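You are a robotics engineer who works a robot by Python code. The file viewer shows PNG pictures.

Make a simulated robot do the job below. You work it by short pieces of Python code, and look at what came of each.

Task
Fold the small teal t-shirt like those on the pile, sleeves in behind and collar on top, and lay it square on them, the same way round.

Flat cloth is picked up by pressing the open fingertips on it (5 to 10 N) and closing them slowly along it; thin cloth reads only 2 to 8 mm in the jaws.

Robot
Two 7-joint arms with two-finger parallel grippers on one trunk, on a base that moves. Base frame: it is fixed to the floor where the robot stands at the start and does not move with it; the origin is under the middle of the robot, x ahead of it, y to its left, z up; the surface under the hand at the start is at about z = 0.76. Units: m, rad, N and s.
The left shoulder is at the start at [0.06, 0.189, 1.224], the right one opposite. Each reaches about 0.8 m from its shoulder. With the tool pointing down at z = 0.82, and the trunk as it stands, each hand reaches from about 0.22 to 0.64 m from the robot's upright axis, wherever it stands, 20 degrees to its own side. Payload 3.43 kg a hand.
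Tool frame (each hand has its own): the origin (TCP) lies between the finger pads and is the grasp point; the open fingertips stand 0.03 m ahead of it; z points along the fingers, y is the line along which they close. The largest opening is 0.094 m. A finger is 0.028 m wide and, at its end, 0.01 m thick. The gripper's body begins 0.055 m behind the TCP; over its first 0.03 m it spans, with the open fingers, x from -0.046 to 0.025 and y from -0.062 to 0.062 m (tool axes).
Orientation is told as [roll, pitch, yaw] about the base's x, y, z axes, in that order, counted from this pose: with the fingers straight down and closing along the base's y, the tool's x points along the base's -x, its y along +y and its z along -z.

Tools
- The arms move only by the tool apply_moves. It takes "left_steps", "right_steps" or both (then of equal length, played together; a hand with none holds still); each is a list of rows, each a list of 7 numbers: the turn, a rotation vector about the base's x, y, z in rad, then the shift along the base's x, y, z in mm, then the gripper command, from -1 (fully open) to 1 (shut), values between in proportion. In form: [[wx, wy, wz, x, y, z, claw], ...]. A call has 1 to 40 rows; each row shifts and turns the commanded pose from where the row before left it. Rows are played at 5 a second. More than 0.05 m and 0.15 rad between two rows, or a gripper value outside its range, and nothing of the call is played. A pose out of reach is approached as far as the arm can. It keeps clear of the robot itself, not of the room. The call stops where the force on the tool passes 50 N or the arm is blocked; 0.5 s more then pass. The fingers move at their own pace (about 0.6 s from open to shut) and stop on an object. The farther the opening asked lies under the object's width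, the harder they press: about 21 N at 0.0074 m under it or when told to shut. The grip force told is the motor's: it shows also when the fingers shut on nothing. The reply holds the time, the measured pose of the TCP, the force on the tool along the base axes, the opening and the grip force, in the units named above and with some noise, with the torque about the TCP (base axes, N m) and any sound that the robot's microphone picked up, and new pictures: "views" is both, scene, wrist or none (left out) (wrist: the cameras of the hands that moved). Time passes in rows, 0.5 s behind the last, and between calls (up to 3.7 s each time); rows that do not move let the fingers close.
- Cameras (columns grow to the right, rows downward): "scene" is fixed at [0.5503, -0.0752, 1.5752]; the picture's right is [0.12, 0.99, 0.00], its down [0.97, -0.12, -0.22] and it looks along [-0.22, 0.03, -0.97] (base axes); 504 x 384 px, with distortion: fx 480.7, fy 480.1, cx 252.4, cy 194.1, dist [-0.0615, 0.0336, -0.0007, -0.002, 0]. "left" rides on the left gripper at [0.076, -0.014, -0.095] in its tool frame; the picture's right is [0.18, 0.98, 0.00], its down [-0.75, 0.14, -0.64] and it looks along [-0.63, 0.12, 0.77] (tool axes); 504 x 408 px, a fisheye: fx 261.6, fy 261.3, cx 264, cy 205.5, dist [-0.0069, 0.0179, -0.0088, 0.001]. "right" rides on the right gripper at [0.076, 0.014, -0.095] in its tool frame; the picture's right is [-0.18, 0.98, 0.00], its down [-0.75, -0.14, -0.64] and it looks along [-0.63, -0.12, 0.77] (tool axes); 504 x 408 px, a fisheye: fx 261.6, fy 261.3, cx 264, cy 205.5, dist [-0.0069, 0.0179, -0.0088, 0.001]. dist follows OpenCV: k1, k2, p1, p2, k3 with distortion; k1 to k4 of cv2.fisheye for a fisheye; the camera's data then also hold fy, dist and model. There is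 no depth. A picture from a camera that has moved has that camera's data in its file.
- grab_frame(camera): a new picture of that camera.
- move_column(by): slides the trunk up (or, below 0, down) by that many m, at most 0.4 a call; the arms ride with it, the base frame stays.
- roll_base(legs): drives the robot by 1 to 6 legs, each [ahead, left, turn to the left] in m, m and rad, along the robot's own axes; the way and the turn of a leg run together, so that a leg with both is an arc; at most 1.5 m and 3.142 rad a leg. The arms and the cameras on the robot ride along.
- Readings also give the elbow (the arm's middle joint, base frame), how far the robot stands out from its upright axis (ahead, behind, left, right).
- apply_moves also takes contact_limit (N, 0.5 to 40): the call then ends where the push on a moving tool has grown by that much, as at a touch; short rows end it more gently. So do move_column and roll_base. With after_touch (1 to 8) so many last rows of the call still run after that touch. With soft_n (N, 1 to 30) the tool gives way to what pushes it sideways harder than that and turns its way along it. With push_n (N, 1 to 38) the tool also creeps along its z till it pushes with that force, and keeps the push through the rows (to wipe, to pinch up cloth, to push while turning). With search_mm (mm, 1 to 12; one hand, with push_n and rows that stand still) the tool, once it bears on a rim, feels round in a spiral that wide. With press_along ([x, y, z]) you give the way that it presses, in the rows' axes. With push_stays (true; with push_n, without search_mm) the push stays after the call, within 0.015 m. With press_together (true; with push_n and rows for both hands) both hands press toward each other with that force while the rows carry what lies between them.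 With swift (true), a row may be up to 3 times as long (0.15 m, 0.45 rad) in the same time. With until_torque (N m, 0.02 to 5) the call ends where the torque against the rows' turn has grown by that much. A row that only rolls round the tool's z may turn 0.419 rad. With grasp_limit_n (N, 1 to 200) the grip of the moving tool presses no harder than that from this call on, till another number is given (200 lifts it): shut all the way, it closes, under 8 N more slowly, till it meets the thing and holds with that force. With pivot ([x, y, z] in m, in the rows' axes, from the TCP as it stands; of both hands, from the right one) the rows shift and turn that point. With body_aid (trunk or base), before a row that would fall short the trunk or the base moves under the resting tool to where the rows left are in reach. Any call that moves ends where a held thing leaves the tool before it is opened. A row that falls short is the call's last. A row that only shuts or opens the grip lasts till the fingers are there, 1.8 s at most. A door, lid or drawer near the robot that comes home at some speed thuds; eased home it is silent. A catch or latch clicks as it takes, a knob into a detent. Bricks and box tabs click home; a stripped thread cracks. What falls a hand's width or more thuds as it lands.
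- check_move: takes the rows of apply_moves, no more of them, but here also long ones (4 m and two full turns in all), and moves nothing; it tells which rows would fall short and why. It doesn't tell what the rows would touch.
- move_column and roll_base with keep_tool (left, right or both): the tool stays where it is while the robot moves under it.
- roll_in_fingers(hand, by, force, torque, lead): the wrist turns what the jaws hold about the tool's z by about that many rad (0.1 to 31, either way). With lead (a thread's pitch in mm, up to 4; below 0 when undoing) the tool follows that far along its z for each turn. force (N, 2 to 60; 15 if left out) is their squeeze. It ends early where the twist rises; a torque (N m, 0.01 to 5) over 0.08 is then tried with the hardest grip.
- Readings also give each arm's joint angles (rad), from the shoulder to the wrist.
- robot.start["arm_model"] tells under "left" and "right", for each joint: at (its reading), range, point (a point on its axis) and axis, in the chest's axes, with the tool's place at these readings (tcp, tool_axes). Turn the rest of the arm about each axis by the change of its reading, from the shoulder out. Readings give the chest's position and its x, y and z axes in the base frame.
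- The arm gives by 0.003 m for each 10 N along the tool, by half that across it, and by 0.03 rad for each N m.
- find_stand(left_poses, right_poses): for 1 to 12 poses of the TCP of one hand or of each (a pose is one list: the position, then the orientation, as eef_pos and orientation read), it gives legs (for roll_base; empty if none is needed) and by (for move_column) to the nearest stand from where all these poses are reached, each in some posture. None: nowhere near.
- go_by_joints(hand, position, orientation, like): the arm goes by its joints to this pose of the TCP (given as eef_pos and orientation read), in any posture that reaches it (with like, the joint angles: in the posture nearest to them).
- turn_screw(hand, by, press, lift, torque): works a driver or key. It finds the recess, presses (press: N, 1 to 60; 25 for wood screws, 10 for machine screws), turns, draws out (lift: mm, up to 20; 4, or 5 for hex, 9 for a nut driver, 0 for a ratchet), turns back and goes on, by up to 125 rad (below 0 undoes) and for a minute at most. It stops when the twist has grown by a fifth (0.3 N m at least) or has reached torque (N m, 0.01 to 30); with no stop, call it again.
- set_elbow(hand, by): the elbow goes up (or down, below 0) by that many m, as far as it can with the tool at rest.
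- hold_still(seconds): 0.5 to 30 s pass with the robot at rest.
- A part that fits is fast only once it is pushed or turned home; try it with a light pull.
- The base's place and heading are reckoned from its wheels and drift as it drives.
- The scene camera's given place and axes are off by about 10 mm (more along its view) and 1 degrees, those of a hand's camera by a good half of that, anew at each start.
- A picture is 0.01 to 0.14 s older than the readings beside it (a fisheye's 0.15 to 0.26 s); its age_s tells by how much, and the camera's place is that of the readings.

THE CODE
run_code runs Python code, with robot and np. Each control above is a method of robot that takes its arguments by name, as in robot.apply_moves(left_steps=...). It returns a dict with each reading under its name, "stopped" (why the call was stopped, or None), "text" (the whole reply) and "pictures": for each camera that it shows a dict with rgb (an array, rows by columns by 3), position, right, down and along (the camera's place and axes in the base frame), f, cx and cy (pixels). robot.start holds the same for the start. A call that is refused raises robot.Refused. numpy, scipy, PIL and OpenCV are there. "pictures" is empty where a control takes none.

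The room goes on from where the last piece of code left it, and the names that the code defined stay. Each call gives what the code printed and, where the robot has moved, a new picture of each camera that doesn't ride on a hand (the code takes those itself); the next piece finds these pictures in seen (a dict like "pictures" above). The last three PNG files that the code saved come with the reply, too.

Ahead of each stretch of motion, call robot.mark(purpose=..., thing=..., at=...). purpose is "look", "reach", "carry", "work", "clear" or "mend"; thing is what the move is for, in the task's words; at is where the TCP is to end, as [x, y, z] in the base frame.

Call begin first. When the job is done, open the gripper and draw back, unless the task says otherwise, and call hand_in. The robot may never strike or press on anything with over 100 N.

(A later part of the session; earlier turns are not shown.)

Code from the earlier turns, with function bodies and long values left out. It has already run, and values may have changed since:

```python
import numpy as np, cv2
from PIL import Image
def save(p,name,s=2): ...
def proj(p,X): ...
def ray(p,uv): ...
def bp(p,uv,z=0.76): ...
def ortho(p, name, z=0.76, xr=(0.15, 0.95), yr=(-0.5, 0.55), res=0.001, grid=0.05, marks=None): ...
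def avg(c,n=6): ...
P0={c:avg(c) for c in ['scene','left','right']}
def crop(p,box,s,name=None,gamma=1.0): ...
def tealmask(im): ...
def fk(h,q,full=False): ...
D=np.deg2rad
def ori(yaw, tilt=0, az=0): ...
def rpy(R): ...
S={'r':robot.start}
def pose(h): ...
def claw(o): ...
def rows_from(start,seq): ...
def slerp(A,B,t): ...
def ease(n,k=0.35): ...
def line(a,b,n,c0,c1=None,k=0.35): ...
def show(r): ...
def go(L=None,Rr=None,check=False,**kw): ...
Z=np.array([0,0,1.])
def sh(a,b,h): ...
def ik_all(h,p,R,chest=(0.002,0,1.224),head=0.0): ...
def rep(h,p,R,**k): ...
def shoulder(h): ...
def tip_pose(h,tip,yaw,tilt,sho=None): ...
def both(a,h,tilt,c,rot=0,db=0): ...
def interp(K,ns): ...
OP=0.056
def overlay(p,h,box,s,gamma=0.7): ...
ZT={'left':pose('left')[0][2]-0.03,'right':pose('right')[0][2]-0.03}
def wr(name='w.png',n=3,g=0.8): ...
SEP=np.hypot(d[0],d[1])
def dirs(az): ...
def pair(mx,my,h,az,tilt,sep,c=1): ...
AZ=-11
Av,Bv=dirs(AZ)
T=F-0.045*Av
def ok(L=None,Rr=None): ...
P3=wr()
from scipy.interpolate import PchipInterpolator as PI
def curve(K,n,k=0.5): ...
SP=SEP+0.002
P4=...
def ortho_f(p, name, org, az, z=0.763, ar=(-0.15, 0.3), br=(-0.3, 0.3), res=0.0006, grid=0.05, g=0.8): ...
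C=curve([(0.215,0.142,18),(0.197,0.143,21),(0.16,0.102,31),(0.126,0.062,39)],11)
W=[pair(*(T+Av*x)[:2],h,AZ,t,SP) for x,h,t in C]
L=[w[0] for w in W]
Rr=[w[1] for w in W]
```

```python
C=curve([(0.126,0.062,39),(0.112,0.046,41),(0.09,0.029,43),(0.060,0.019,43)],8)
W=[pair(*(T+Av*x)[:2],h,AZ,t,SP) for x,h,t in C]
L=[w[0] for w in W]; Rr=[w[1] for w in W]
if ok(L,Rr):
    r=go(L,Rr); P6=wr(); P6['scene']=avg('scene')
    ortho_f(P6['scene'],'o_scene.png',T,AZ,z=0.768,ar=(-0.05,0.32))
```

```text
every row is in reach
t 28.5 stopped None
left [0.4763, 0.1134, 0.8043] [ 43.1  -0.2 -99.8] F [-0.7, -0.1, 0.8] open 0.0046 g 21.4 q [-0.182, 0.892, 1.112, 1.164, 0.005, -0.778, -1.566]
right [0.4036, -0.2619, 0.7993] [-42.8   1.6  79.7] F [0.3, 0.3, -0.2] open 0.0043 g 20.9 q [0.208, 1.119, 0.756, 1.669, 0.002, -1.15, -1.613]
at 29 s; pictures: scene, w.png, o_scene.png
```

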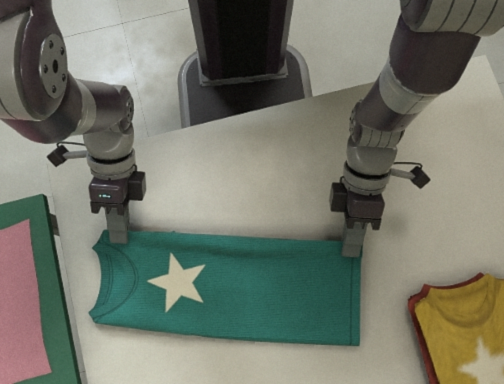

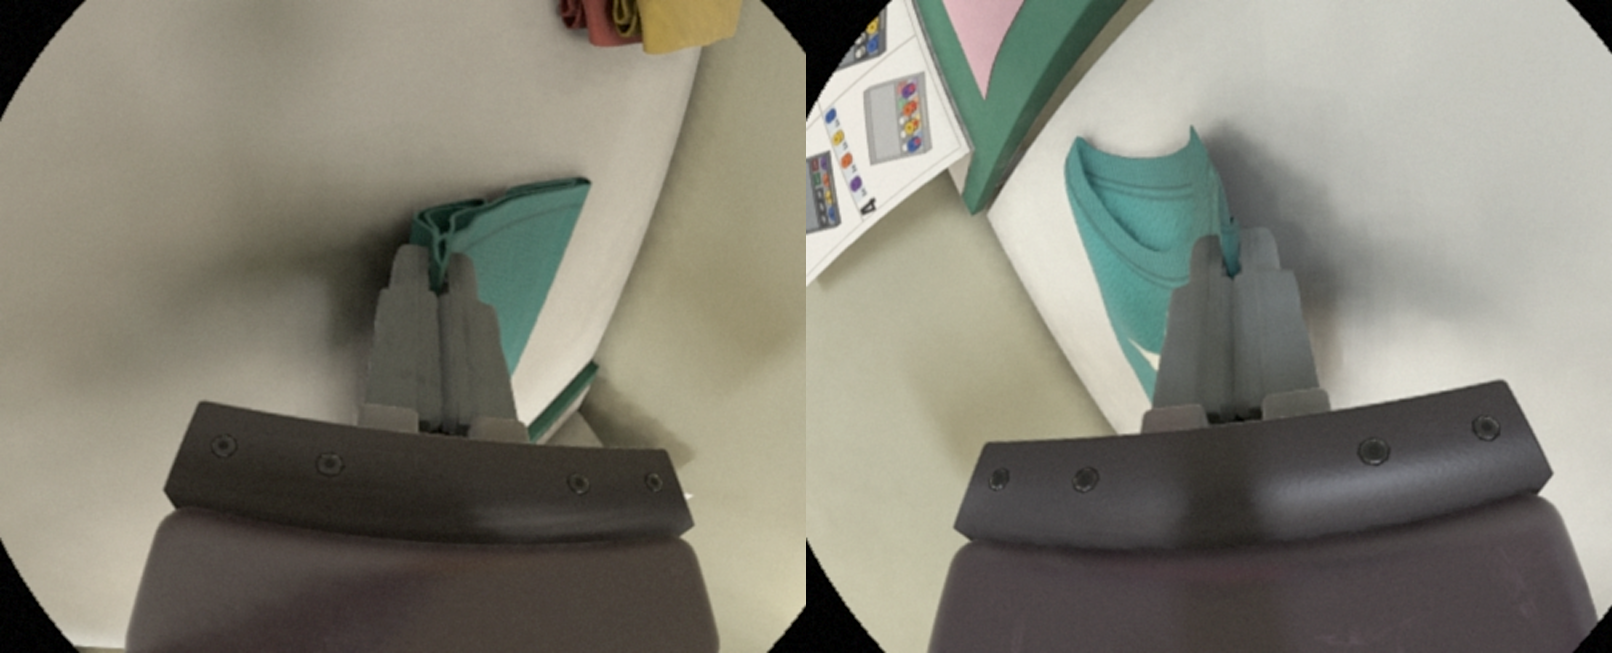

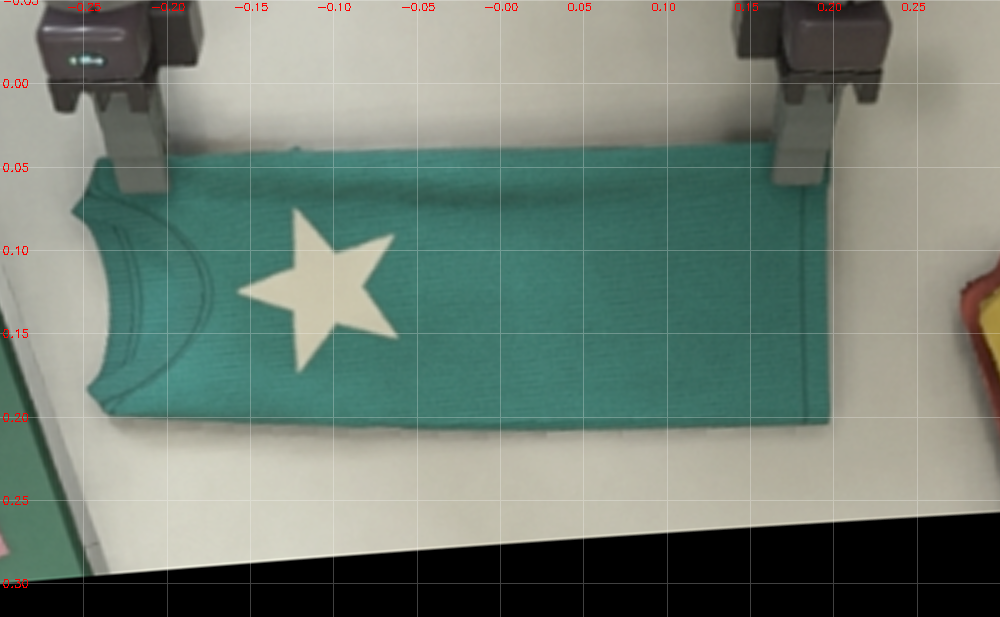

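```python
def pp(xl,xr,h,t,c):
    return pair(*(T+Av*xl)[:2],h,AZ,t,SP,c)[0],pair(*(T+Av*xr)[:2],h,AZ,t,SP,c)[1]
W=[pp(0.059,0.055,0.019,43,1),pp(0.058,0.050,0.018,43,1),pp(0.057,0.048,0.018,43,1)]
L=[w[0] for w in W]; Rr=[w[1] for w in W]
r=go(L,Rr)
c=claw(0.02)
W=[pp(0.057,0.048,0.018,43,c),pp(0.053,0.044,0.020,43,c),pp(0.044,0.035,0.025,43,c),pp(0.032,0.023,0.032,43,c),pp(0.02,0.011,0.044,41,c),pp(0.012,0.003,0.06,37,c),pp(0.01,0.001,0.075,31,claw(0.03))]
L=[w[0] for w in W]; Rr=[w[1] for w in W]
if ok(L,Rr):
    robot.mark(purpose='clear',thing='teal t-shirt, side folds done',at=[float(v) for v in Rr[-1][0]])
    r=go(L,Rr); P7=wr(); P7['scene']=avg('scene')
    ortho_f(P7['scene'],'o_scene.png',T,AZ,z=0.768,ar=(-0.05,0.32))
```

```text
t 29.7 stopped None
left [0.4731, 0.1142, 0.8035] [ 43.   -0.7 -99.8] F [-0.6, -0.1, 0.7] open 0.0046 g 20.8 q [-0.176, 0.888, 1.117, 1.168, -0.009, -0.785, -1.553]
right [0.3913, -0.2588, 0.7986] [-43.2   2.1  79.7] F [0.0, 0.4, -0.1] open 0.0043 g 20.8 q [0.201, 1.124, 0.784, 1.681, 0.014, -1.201, -1.616]
every row is in reach
t 31.7 stopped None
left [0.4318, 0.1226, 0.8639] [ 31.   -0.5 -99.7] F [-0.4, 0.2, 0.5] open 0.0295 g 0.0 q [-0.173, 0.55, 1.108, 1.492, -0.01, -0.552, -1.553]
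right [0.3502, -0.2512, 0.8588] [-30.9   0.9  80. ] F [-0.1, -0.1, -0.2] open 0.0302 g 0.1 q [0.216, 0.829, 0.757, 2.002, -0.01, -0.988, -1.611]
at 32 s; pictures: scene, w.png, o_scene.png
```

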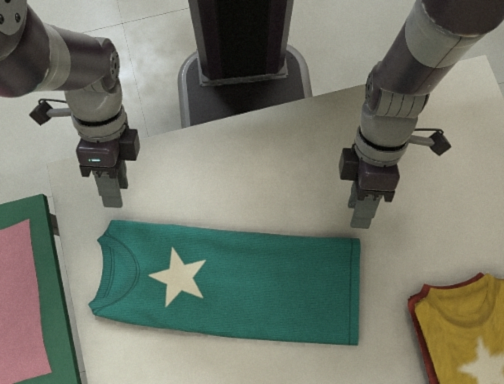

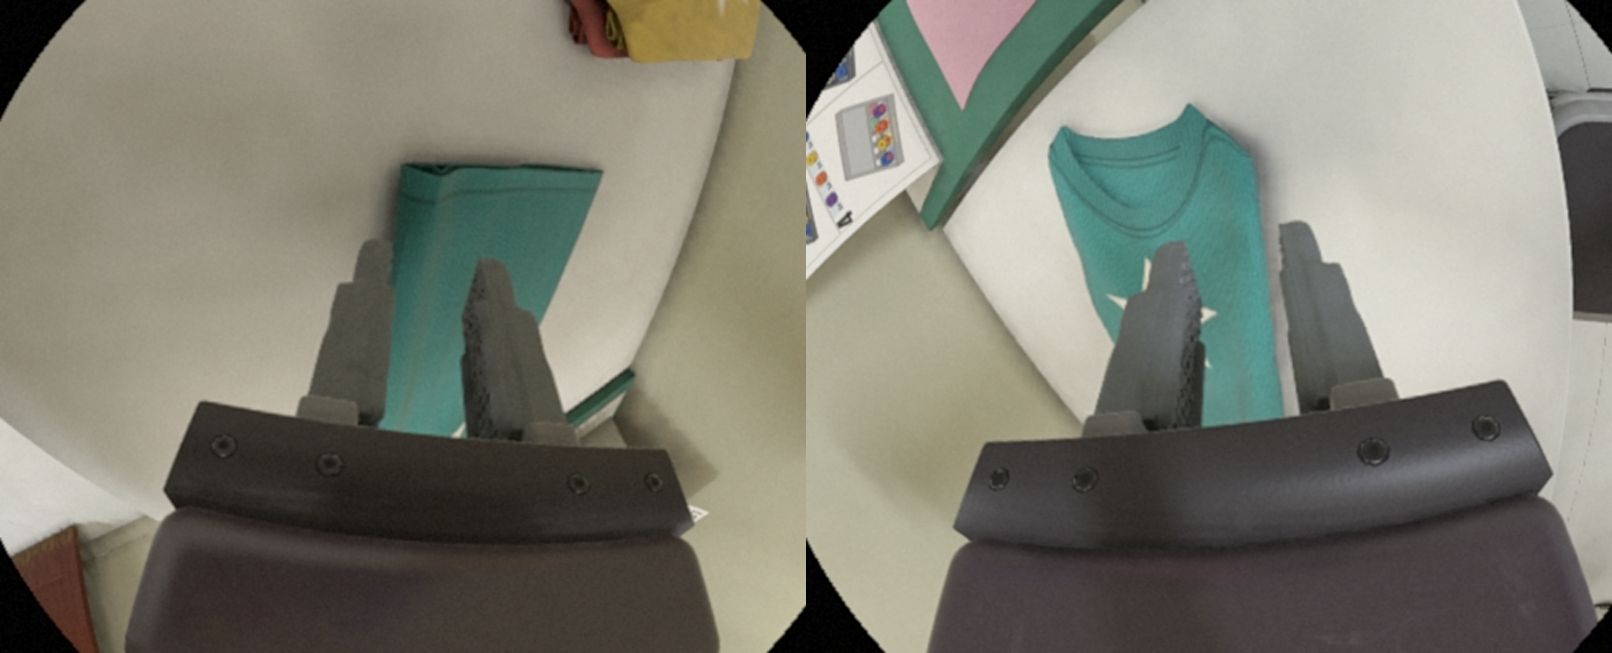

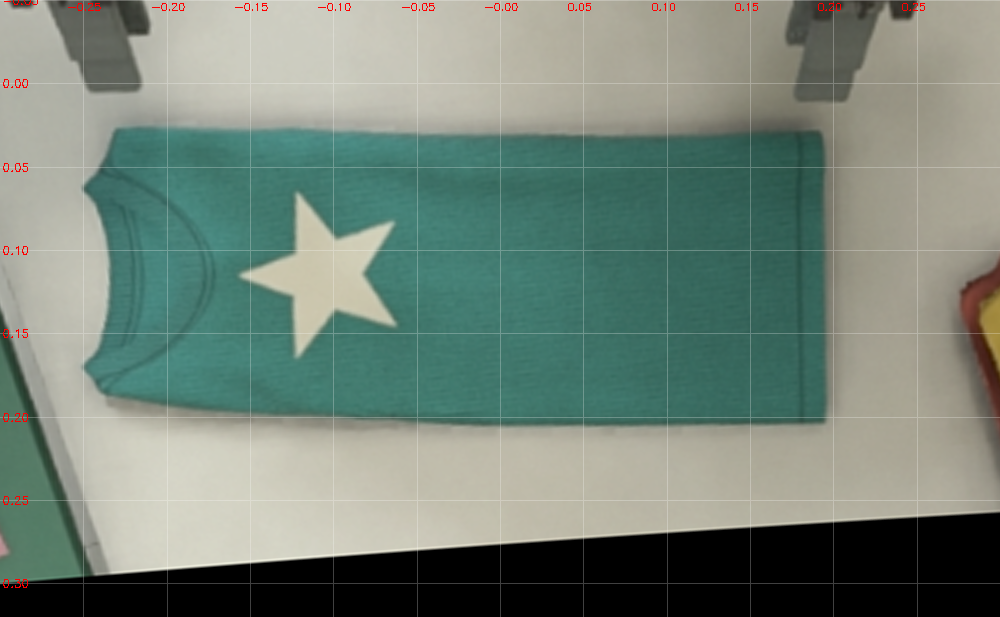

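```python
views=[P7['scene'],P0['left'],P0['right'],P3['left'],P6['left'],P7['left']]
for z,name in [(0.79,'a.png'),(0.80,'b.png')]:
    ims=[]
    for p in views:
        ortho_f(p,'t.png',(0,0),7.5,z=z,ar=(0.55,0.9),br=(0.07,0.35),res=0.0007,grid=0.05)
        ims.append(np.array(Image.open('t.png')))
    Image.fromarray(np.vstack([np.hstack(ims[:3]),np.hstack(ims[3:])])).save(name)
```

```text
at 32 s; pictures: a.png, t.png, b.png
```

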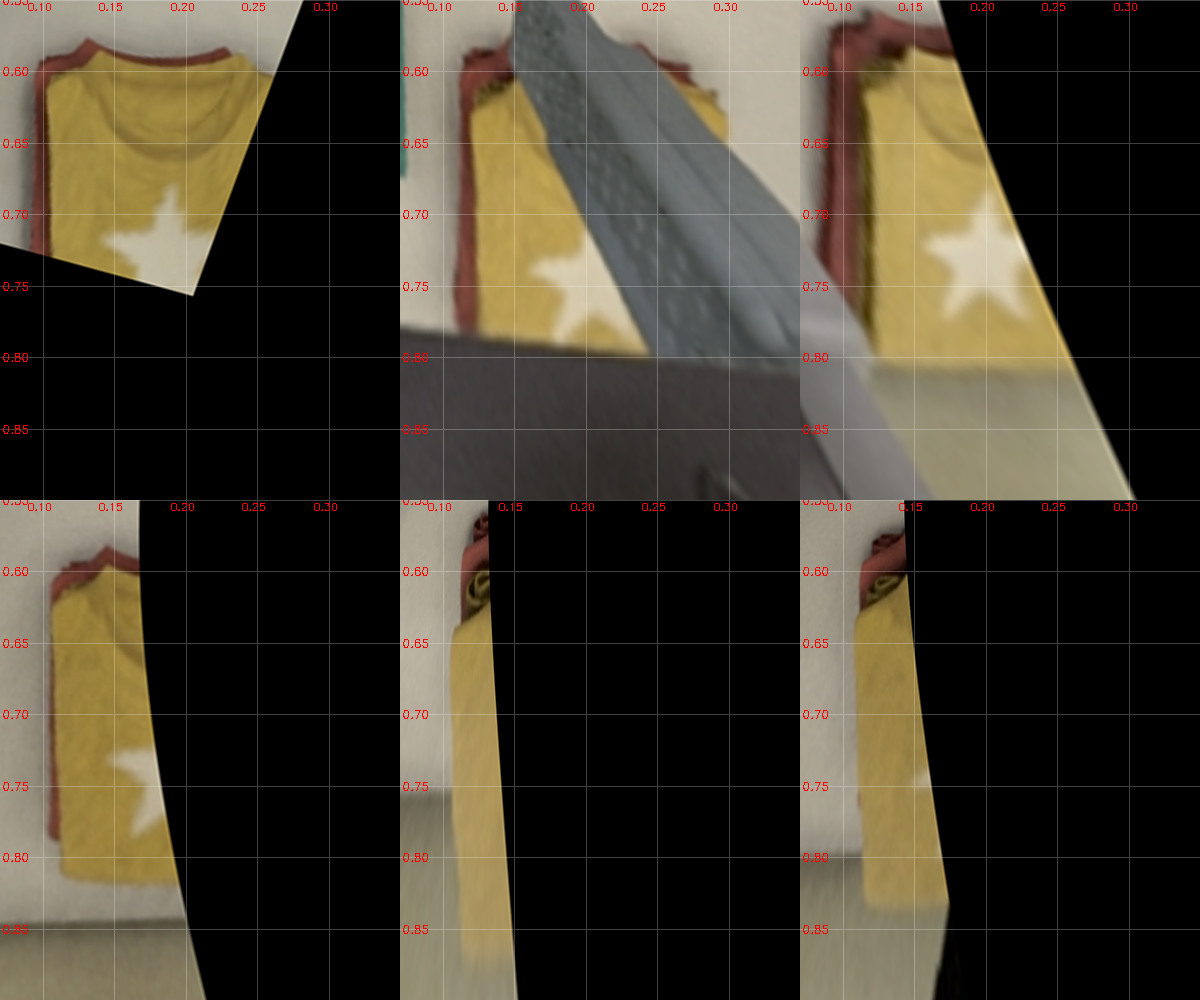

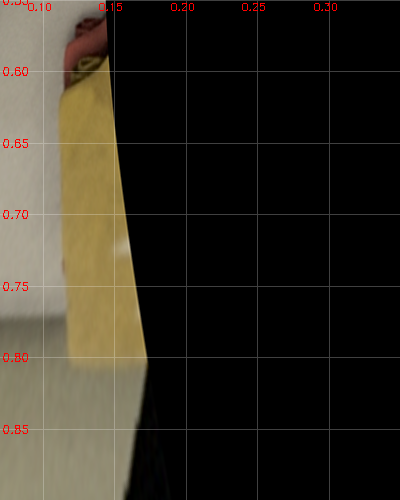

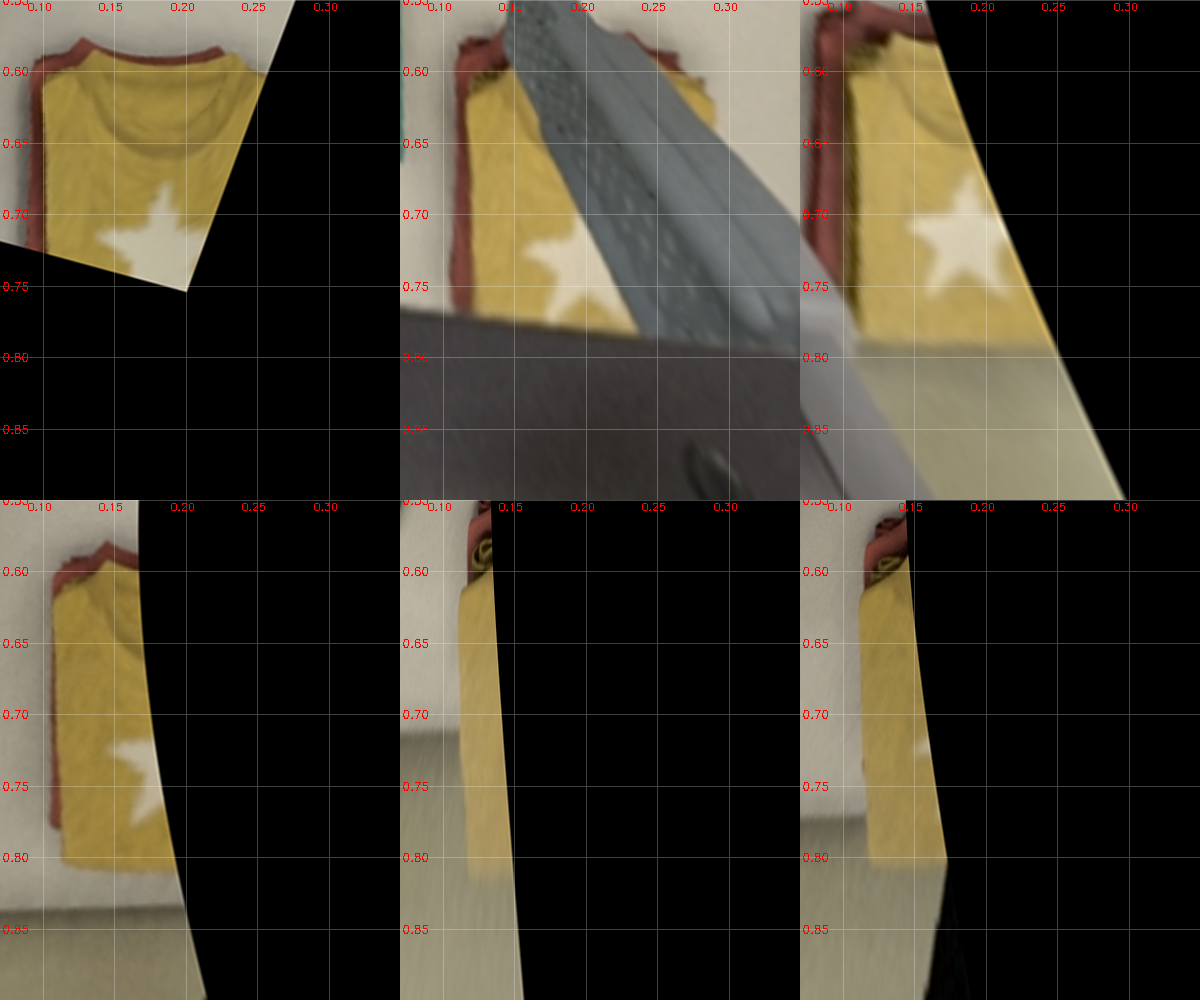

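```python
ortho_f(P7['left'],'o_left.png',T,AZ,z=0.768,ar=(-0.05,0.27))
ortho_f(P7['right'],'o_right.png',T,AZ,z=0.768,ar=(-0.05,0.27))
U,V=dirs(7.5)
def tv(u,v,z=0): return U*u+V*v+Z*z
# chest's lower edge as seen by the two hand cameras at the top of the lift
print(P3['left']['position'],ray(P3['left'],[(25,228),(60,285),(88,325)]).round(2))
print(P3['right']['position'],ray(P3['right'],[(500,250),(465,320)]).round(2))
for (ur,vr,dl) in [(0.17,0.05,11),(0.14,0.05,11),(0.14,0.08,8),(0.11,0.05,11)]:
  for tilt in [12,20,28]:
    c=tv(ur,vr,1.224); out=[]
    for h,v,y in [('left',0.262,-81.5),('right',0.136,98.5)]:
        R=ori(y,tilt,8.5); p=tv(0.785,v,0.825)-R[:,2]*0.03
        out.append(rep(h,p,R,chest=c,head=D(7.5+dl)))
    print(ur,vr,dl,tilt,out)
Rl=ori(-81.5,15,8.5); Rq=ori(98.5,15,8.5)
r=robot.find_stand(left_poses=[list(tv(0.785,0.262,0.825)-Rl[:,2]*0.03)+list(rpy(Rl))],right_poses=[list(tv(0.785,0.136,0.825)-Rq[:,2]*0.03)+list(rpy(Rq))]); print(r['text'])
```

```text
[0.4237     0.20033333 1.21806667] [[-0.74 -0.47 -0.49]
 [-0.64 -0.66 -0.4 ]
 [-0.56 -0.77 -0.31]]
[ 0.32586667 -0.3247      1.2123    ] [[-0.52  0.73 -0.45]
 [-0.37  0.88 -0.3 ]]
0.17 0.05 11 12 ['az -10 phi 2.04..2.30 q5 -0.00..-0.00 q6 0.63..0.89', 'az 18 phi 2.06..2.34 q5 -0.17..-0.12 q6 0.62..0.90']
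0.17 0.05 11 20 ['az -9 phi 2.16..2.48 q5 -0.01..-0.01 q6 0.31..0.63', 'az 19 phi 2.16..2.48 q5 -0.46..-0.27 q6 0.39..0.69']
0.17 0.05 11 28 ['az -9 phi 2.24..2.62 q5 -0.14..-0.01 q6 0.03..0.41', 'az 21 phi 2.24..2.60 q5 -1.14..-0.50 q6 0.27..0.53']
0.14 0.05 11 12 ['none', 'az 16 phi 2.00..2.10 q5 -0.12..-0.11 q6 0.86..0.96']
0.14 0.05 11 20 ['az -10 phi 2.06..2.30 q5 -0.01..-0.00 q6 0.49..0.73', 'az 18 phi 2.08..2.34 q5 -0.33..-0.23 q6 0.51..0.76']
0.14 0.05 11 28 ['az -10 phi 2.18..2.48 q5 -0.02..-0.01 q6 0.17..0.47', 'az 19 phi 2.18..2.48 q5 -0.81..-0.44 q6 0.32..0.57']
0.14 0.08 8 12 ['az -9 phi 1.98..2.10 q5 0.01..0.01 q6 0.83..0.95', 'az 17 phi 2.00..2.14 q5 -0.11..-0.10 q6 0.81..0.95']
0.14 0.08 8 20 ['az -10 phi 2.10..2.36 q5 0.02..0.04 q6 0.43..0.69', 'az 18 phi 2.10..2.36 q5 -0.31..-0.22 q6 0.48..0.73']
0.14 0.08 8 28 ['az -10 phi 2.20..2.52 q5 0.05..0.17 q6 0.14..0.45', 'az 19 phi 2.20..2.52 q5 -0.88..-0.42 q6 0.27..0.54']
0.11 0.05 11 12 ['none', 'none']
0.11 0.05 11 20 ['none', 'az 16 phi 1.92..2.08 q5 -0.22..-0.19 q6 0.76..0.92']
0.11 0.05 11 28 ['az -10 phi 2.06..2.30 q5 -0.01..-0.01 q6 0.35..0.59', 'az 18 phi 2.08..2.34 q5 -0.56..-0.37 q6 0.42..0.65']
legs: [[0.225, 0.15, 0.0], [0.0, 0.0, 0.262]]
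by: -0.1
at 32 s; pictures: scene, o_left.png, o_right.png
```

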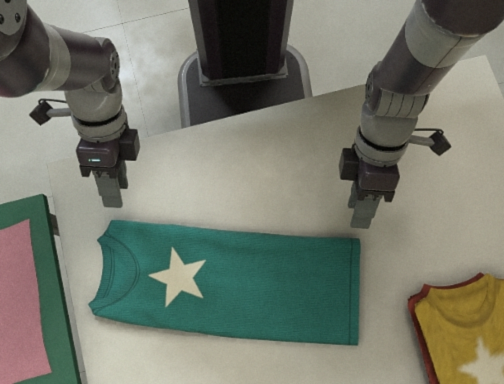

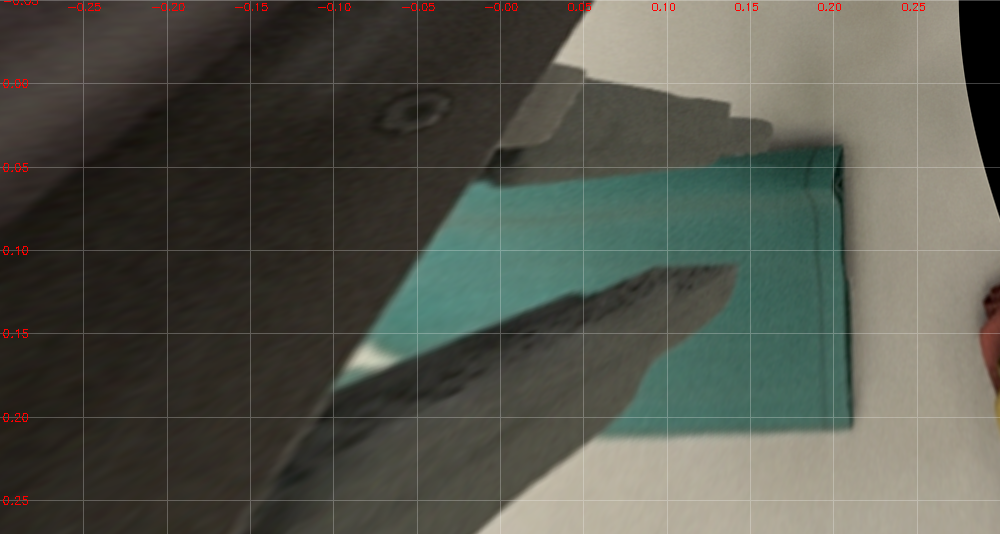

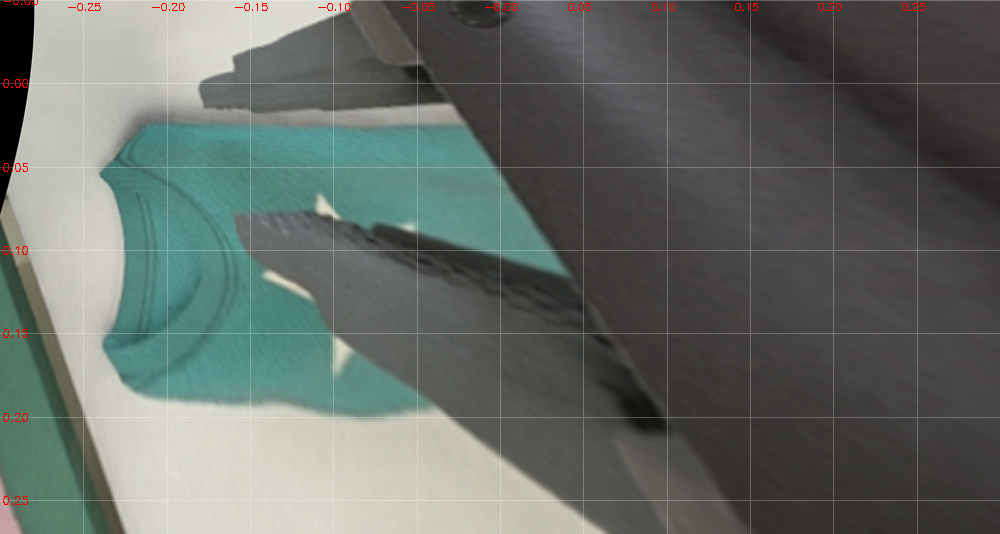

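```python
def tf(a,b,z): return T+Av*a+Bv*b+Z*z
def tipof(h):
    p,R=pose(h); return p+R[:,2]*0.03
n=14; L=[];Rr=[]
tl,tr=tipof('left'),tipof('right')
gl=tf(0.054,-0.007,ZT['left']+0.045); gr=tf(0.183,-0.007,ZT['right']+0.045)
for t in ease(n,0.5):
    tt=31*max(0,1-t/0.75); c=claw(0.03+(OP-0.03)*t); up=Z*0.02*np.sin(np.pi*t)
    L.append(tip_pose('left',tl+(gl-tl)*t+up,AZ-88.5+88.5*t,tt)+(c,))
    Rr.append(tip_pose('right',tr+(gr-tr)*t+up,AZ+91.5+88.5*t,tt)+(c,))
print(np.abs(np.array(rows_from(pose('left'),L))[:,:3]).max(), np.linalg.norm(np.array(rows_from(pose('right'),Rr))[:,:3],axis=1).max())
if ok(L+[(tf(0.054,-0.007,0.79),ori(AZ),0)],Rr+[(tf(0.183,-0.007,0.79),ori(AZ+180),0)]):
    robot.mark(purpose='reach',thing='teal t-shirt, mid-line at both side edges',at=[float(v) for v in tf(0.183,-0.007,0.795)])
    r=go(L,Rr); P8=wr()
```

```text
0.13464900032129032 0.14852911652018702
every row is in reach
Traceback (most recent call last):
  File "code23", line 15, in <module>
    r=go(L,Rr); P8=wr()
  File "code5", line 35, in go
    r=robot.apply_moves(**a,**kw); S['r']={**S['r'],**r}; show(r); return r
Refused: row 4 steps farther than a row can; nothing moved
at 32 s; pictures: scene
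```

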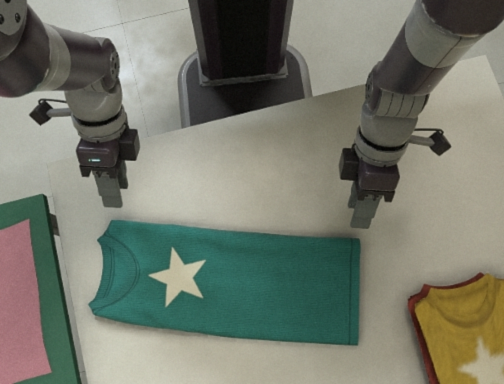

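```python
n=17; L=[];Rr=[]
for t in ease(n,0.5):
    tt=31*max(0,1-t/0.75); c=claw(0.03+(OP-0.03)*t); up=Z*0.02*np.sin(np.pi*t)
    L.append(tip_pose('left',tl+(gl-tl)*t+up,AZ-88.5+88.5*t,tt)+(c,))
    Rr.append(tip_pose('right',tr+(gr-tr)*t+up,AZ+91.5+88.5*t,tt)+(c,))
if ok(L+[(tf(0.054,-0.007,0.79),ori(AZ),0)],Rr+[(tf(0.183,-0.007,0.79),ori(AZ+180),0)]):
    r=go(L,Rr); P8=wr()
    ortho_f(P8['left'],'o_left.png',T,AZ,z=0.768,ar=(-0.03,0.27))
    ortho_f(P8['right'],'o_right.png',T,AZ,z=0.768,ar=(-0.03,0.27))
```

```text
every row is in reach
t 36.5 stopped None
left [0.453, -0.084, 0.8385] [  0.1   0.6 -10.9] F [0.0, 0.4, 0.1] open 0.0545 g 0.1 q [-0.609, 1.147, 0.428, 1.0, 0.002, 0.576, 0.417]
right [0.5789, -0.1082, 0.8335] [-3.000e-01 -1.000e-01  1.693e+02] F [0.1, 0.0, -0.1] open 0.0571 g 0.0 q [-0.154, 1.452, 0.038, 0.934, 0.005, 0.714, -2.805]
at 37 s; pictures: scene, w.png, o_left.png, o_right.png
```

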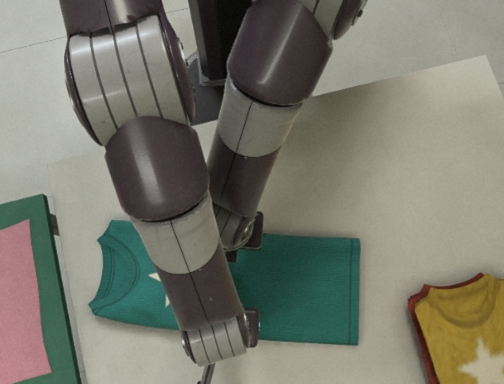

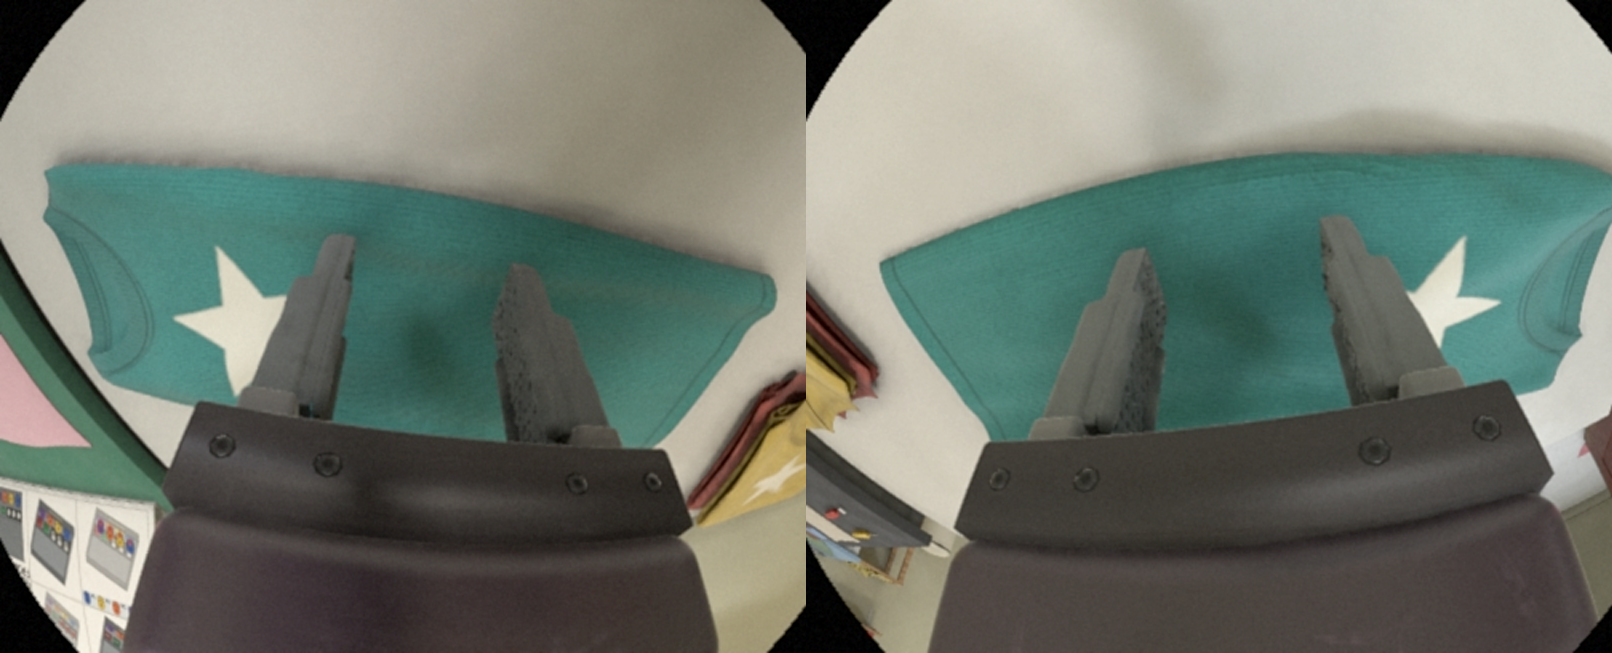

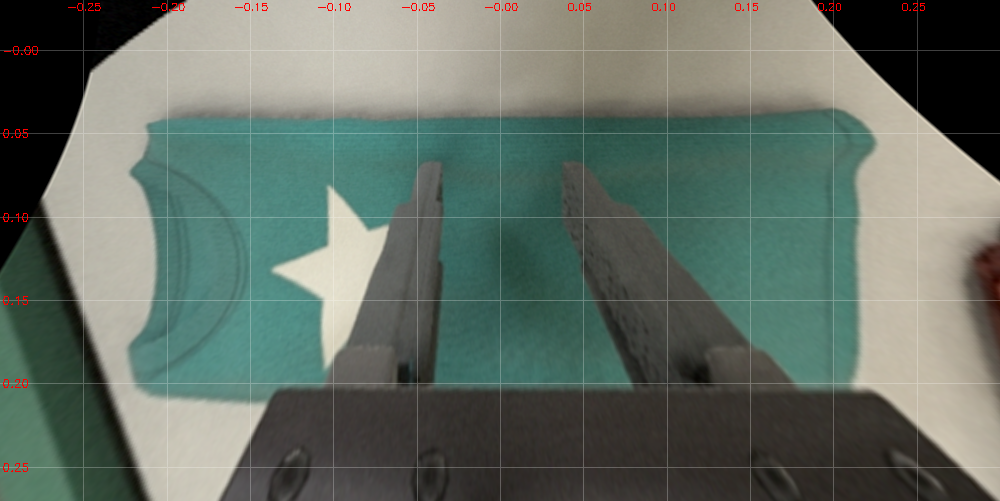

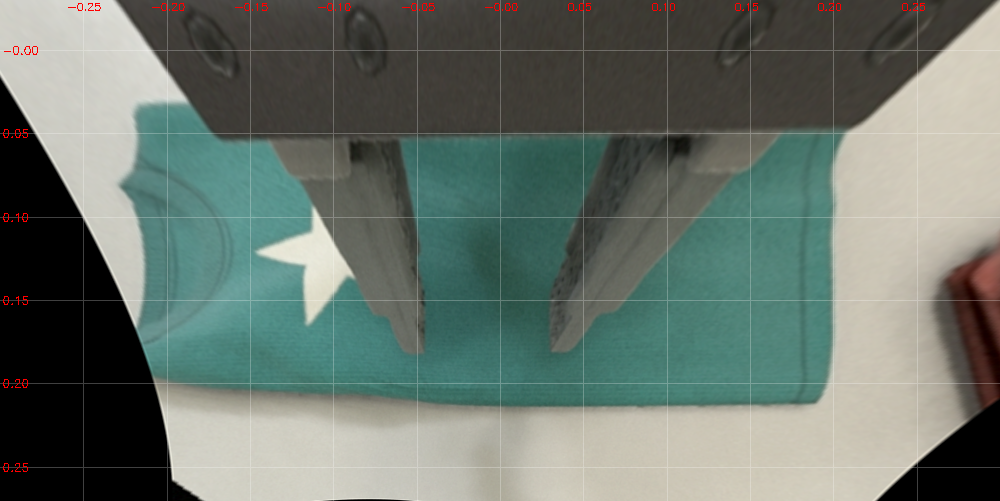

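```python
c=claw(OP)
l=(tf(0.058,-0.001,ZT['left']+0.03+0.011),ori(AZ)); r_=(tf(0.188,-0.006,ZT['right']+0.03+0.011),ori(AZ+180))
r=go(line(pose('left'),l,4,c),line(pose('right'),r_,4,c))
if r['stopped'] is None:
    rows=[[0,0,0,0,0,0,c]]*6
    r=robot.apply_moves(left_steps=rows,right_steps=rows,push_n=8); S['r']={**S['r'],**r}; show(r)
    if min(r['left_force'][2],r['right_force'][2])>5:
        robot.mark(purpose='work',thing='pinch up the teal t-shirt along its mid-line',at=[float(v) for v in pose('right')[0]])
        rows=[[0,0,0,0,0,0,claw(o)] for o in np.linspace(OP,0,10)[1:]]+[[0,0,0,0,0,0,1]]
        r=robot.apply_moves(left_steps=rows,right_steps=rows,push_n=8); S['r']={**S['r'],**r}; show(r)
P9=wr()
```

```text
t 37.7 stopped None
left [0.458, -0.0784, 0.8048] [ -0.2  -0.2 -10.9] F [0.0, 0.1, 0.3] open 0.0545 g 0.0 q [-0.593, 1.251, 0.415, 0.929, 0.002, 0.539, 0.401]
right [0.5846, -0.1075, 0.7994] [  0.3   0.2 169.3] F [0.1, 0.2, -0.4] open 0.0571 g 0.1 q [-0.157, 1.609, -0.003, 0.773, -0.009, 0.759, -2.791]
t 39.1 stopped None
left [0.4575, -0.0786, 0.796] [ -0.3  -0.4 -10.9] F [0.8, 0.0, 7.1] open 0.0545 g 0.1 q [-0.592, 1.29, 0.405, 0.901, 0.002, 0.538, 0.4]
right [0.5847, -0.1081, 0.789] [  0.2   0.2 169. ] F [-0.2, -0.2, 8.9] open 0.0552 g 0.0 q [-0.155, 1.674, -0.024, 0.703, -0.005, 0.785, -2.791]
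t 47.7 stopped None
left [0.4578, -0.0783, 0.796] [ -0.4  -0.2 -10.8] F [-0.5, -0.3, 7.7] open 0.0089 g 11.0 q [-0.59, 1.292, 0.401, 0.897, 0.009, 0.545, 0.393]
right [0.5847, -0.1083, 0.7891] [  0.2   0.2 169. ] F [-1.4, 0.0, 8.4] open 0.0077 g 7.6 q [-0.155, 1.674, -0.023, 0.702, -0.005, 0.787, -2.791]
at 48 s; pictures: scene, w.png
```

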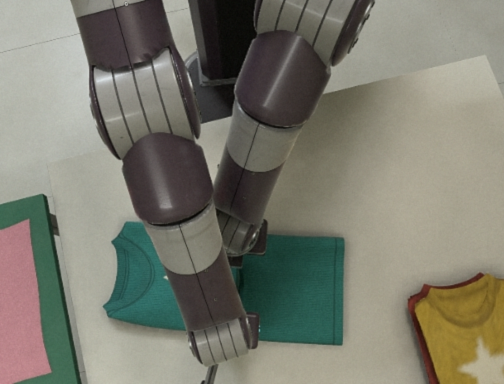

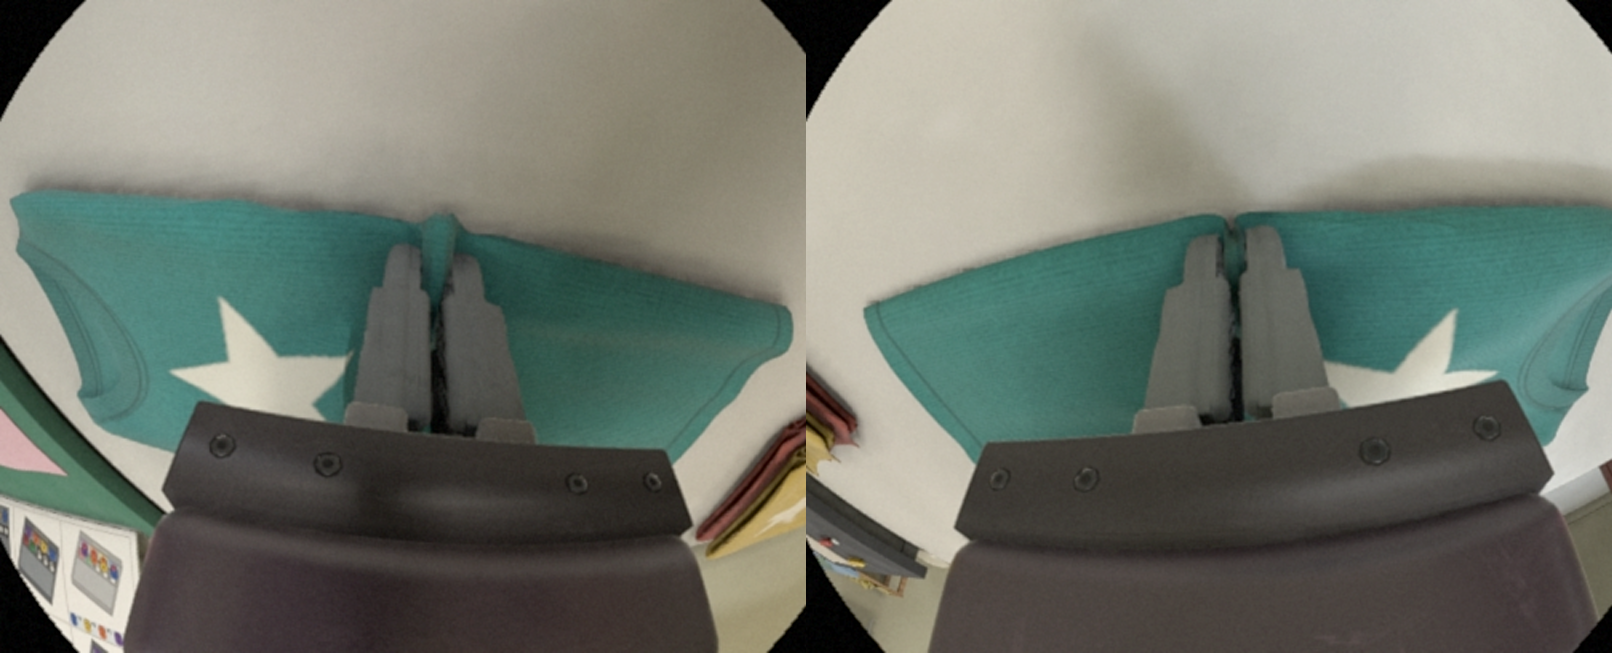

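```python
pl=pose('left'); pr=pose('right')
d=pr[0]-pl[0]; SEP2=np.hypot(d[0],d[1]); M2=(pl[0]+pr[0])[:2]/2; PSI0=np.rad2deg(np.arctan2(d[1],d[0]))+90
ZT2={'left':pl[0][2]-0.03,'right':pr[0][2]-0.03}
YO=(AZ+90)-PSI0
print(SEP2,M2,PSI0,YO)
def pair2(m,h,psi,tilt=0,sep=None,c=1):
    sep=SEP2+0.002 if sep is None else sep
    Fv,Lv=dirs(psi); m=np.array([m[0],m[1],0.])
    RL=ori(psi-90,tilt,psi); RR=ori(psi+90,tilt,psi)
    return ((m+Lv*sep/2+Z*(ZT2['left']+h)-RL[:,2]*0.03,RL,c),(m-Lv*sep/2+Z*(ZT2['right']+h)-RR[:,2]*0.03,RR,c))
def ss(x): x=np.clip(x,0,1); return x*x*(3-2*x)
G=np.array([0.42,0.065]); n=30; W=[pair2(M2,0.003,PSI0+YO*0.5,sep=SEP2)]
for t in np.arange(1,n+1)/n:
    h=0.004+0.253*ss(t/0.62); s=ss((t-0.27)/0.73)
    m=M2+np.array([-0.05,0.01])*ss(t/0.55)*(1-s)+(G-M2)*s
    W.append(pair2(m,h,PSI0+(-10-PSI0)*s))
L=[w[0] for w in W]; Rr=[w[1] for w in W]
if ok(L,Rr):
    robot.mark(purpose='carry',thing='teal t-shirt, hanging folded in half, toward the pile',at=[float(v) for v in Rr[-1][0]])
    r=go(L,Rr); P10=wr()
```

```text
0.13039789108724115 [ 0.52125 -0.0933 ] 76.69909725430192 2.3009027456980817
every row is in reach
t 55.1 stopped None
left [0.4313, 0.1304, 1.0498] [ 2.000e-01 -1.000e-01 -1.001e+02] F [-0.1, 0.0, -0.4] open 0.0079 g 9.0 q [-0.157, 0.3, 0.539, 1.686, 0.002, 0.613, -1.592]
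right [0.4077, -0.0, 1.0428] [ 0.2  0.1 80.3] F [0.3, 0.2, -0.2] open 0.0072 g 6.8 q [-0.499, 0.52, 0.244, 1.78, 0.0, 0.599, -0.901]
at 55 s; pictures: scene, w.png
```

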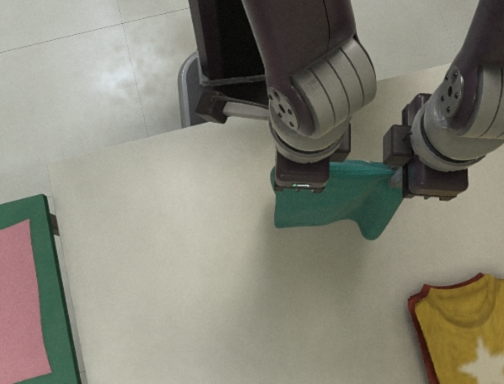

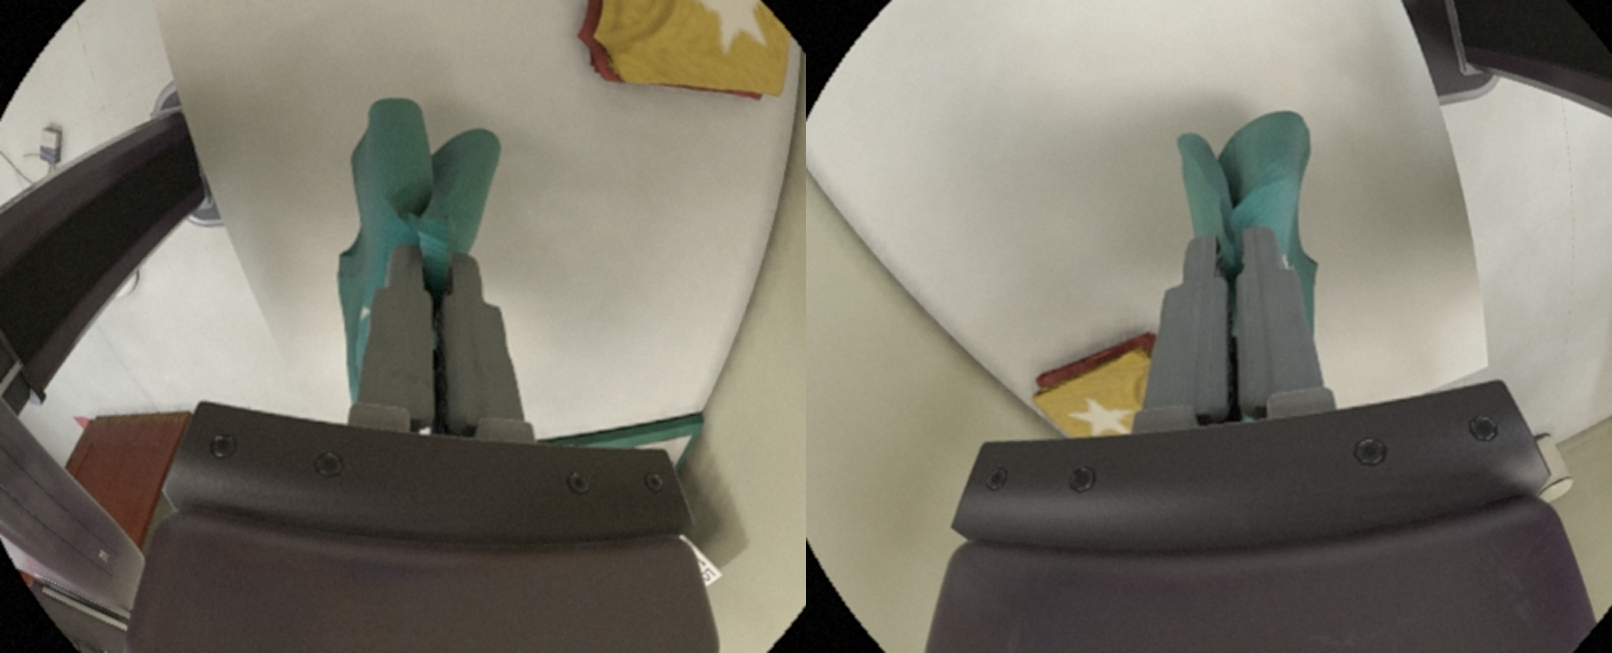

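```python
Gp=pair2(tv(0.575,0.199),0.257,8.5)
robot.mark(purpose='carry',thing='folded teal t-shirt to the pile',at=[float(v) for v in Gp[1][0]])
t0=S['r']['time_s']
r=robot.roll_base(legs=[[0.077,0.022,0.144]]); S['r']={**S['r'],**r}; print(t0); print(r['text'])
```

```text
55.1
time_s: 56.9
left_eef_pos: [0.4822, 0.2196, 1.0498]
left_orientation: [0.004, -0.002, -1.602]
left_force: [-0.2, 0.0, -0.5]
left_torque: [-0.03, -0.03, 0.01]
left_opening: 0.0082
left_grasp_force: 9.2
left_joint angles: [-0.159, 0.297, 0.539, 1.688, 0.002, 0.611, -1.592]
left_elbow: [0.2939, 0.2209, 1.4568]
right_eef_pos: [0.4782, 0.0874, 1.0425]
right_orientation: [0.003, 0.002, 1.546]
right_force: [0.3, 0.5, -0.2]
right_torque: [-0.07, 0.04, 0.01]
right_opening: 0.0072
right_grasp_force: 7.2
right_joint angles: [-0.499, 0.518, 0.246, 1.782, -0.002, 0.599, -0.901]
right_elbow: [0.332, -0.022, 1.4529]
trunk travel left (down, up): [-0.796, 0.194]
robot x, y, heading: [0.0764, 0.0304, 0.145]
stands out: [0.48, 0.25, 0.26, 0.28]
chest position: [0.077, 0.0292, 1.2241]
chest axes: [[0.9894, 0.1452, -0.0022], [-0.1452, 0.9894, -0.0006], [0.0021, 0.001, 1.0]]
at 57 s; pictures: scene
```

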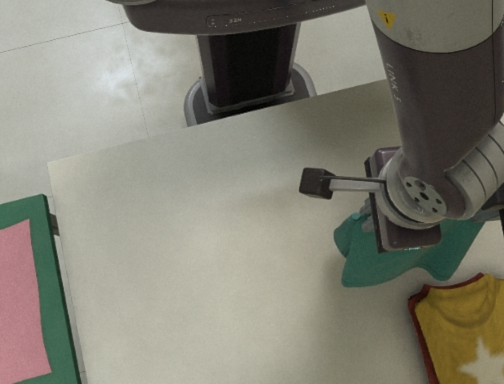

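```python
t0=S['r']['time_s']
r=robot.roll_base(legs=[[0.093,0.026,0.177]]); S['r']={**S['r'],**r}; print(t0); print(r['text'])
P11=wr(); P11['scene']=avg('scene')
ims=[]
for c in ['left','right','scene']:
    ortho_f(P11[c],'t.png',(0,0),7.5,z=0.80,ar=(0.45,0.92),br=(0.03,0.37),res=0.0007,grid=0.05); ims.append(np.array(Image.open('t.png')))
Image.fromarray(np.hstack(ims)).save('t.png')
```

```text
56.9
time_s: 61.5
left_eef_pos: [0.5283, 0.3345, 1.05]
left_orientation: [0.003, -0.001, -1.431]
left_force: [0.3, -0.3, -0.3]
left_torque: [0.03, 0.03, 0.0]
left_opening: 0.0082
left_grasp_force: 8.3
left_joint angles: [-0.159, 0.297, 0.539, 1.688, 0.002, 0.611, -1.593]
left_elbow: [0.3431, 0.3041, 1.457]
right_eef_pos: [0.5472, 0.2037, 1.0427]
right_orientation: [0.003, 0.002, 1.718]
right_force: [0.3, 0.1, 0.0]
right_torque: [0.0, 0.04, -0.02]
right_opening: 0.0072
right_grasp_force: 6.8
right_joint angles: [-0.499, 0.518, 0.246, 1.782, -0.002, 0.599, -0.899]
right_elbow: [0.4219, 0.0711, 1.4529]
trunk travel left (down, up): [-0.796, 0.194]
robot x, y, heading: [0.1601, 0.0764, 0.317]
stands out: [0.48, 0.25, 0.26, 0.28]
chest position: [0.1621, 0.0772, 1.2242]
chest axes: [[0.9498, 0.3129, -0.0019], [-0.3129, 0.9498, -0.0005], [0.0016, 0.0011, 1.0]]
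at 62 s; pictures: scene, w.png, t.png
```

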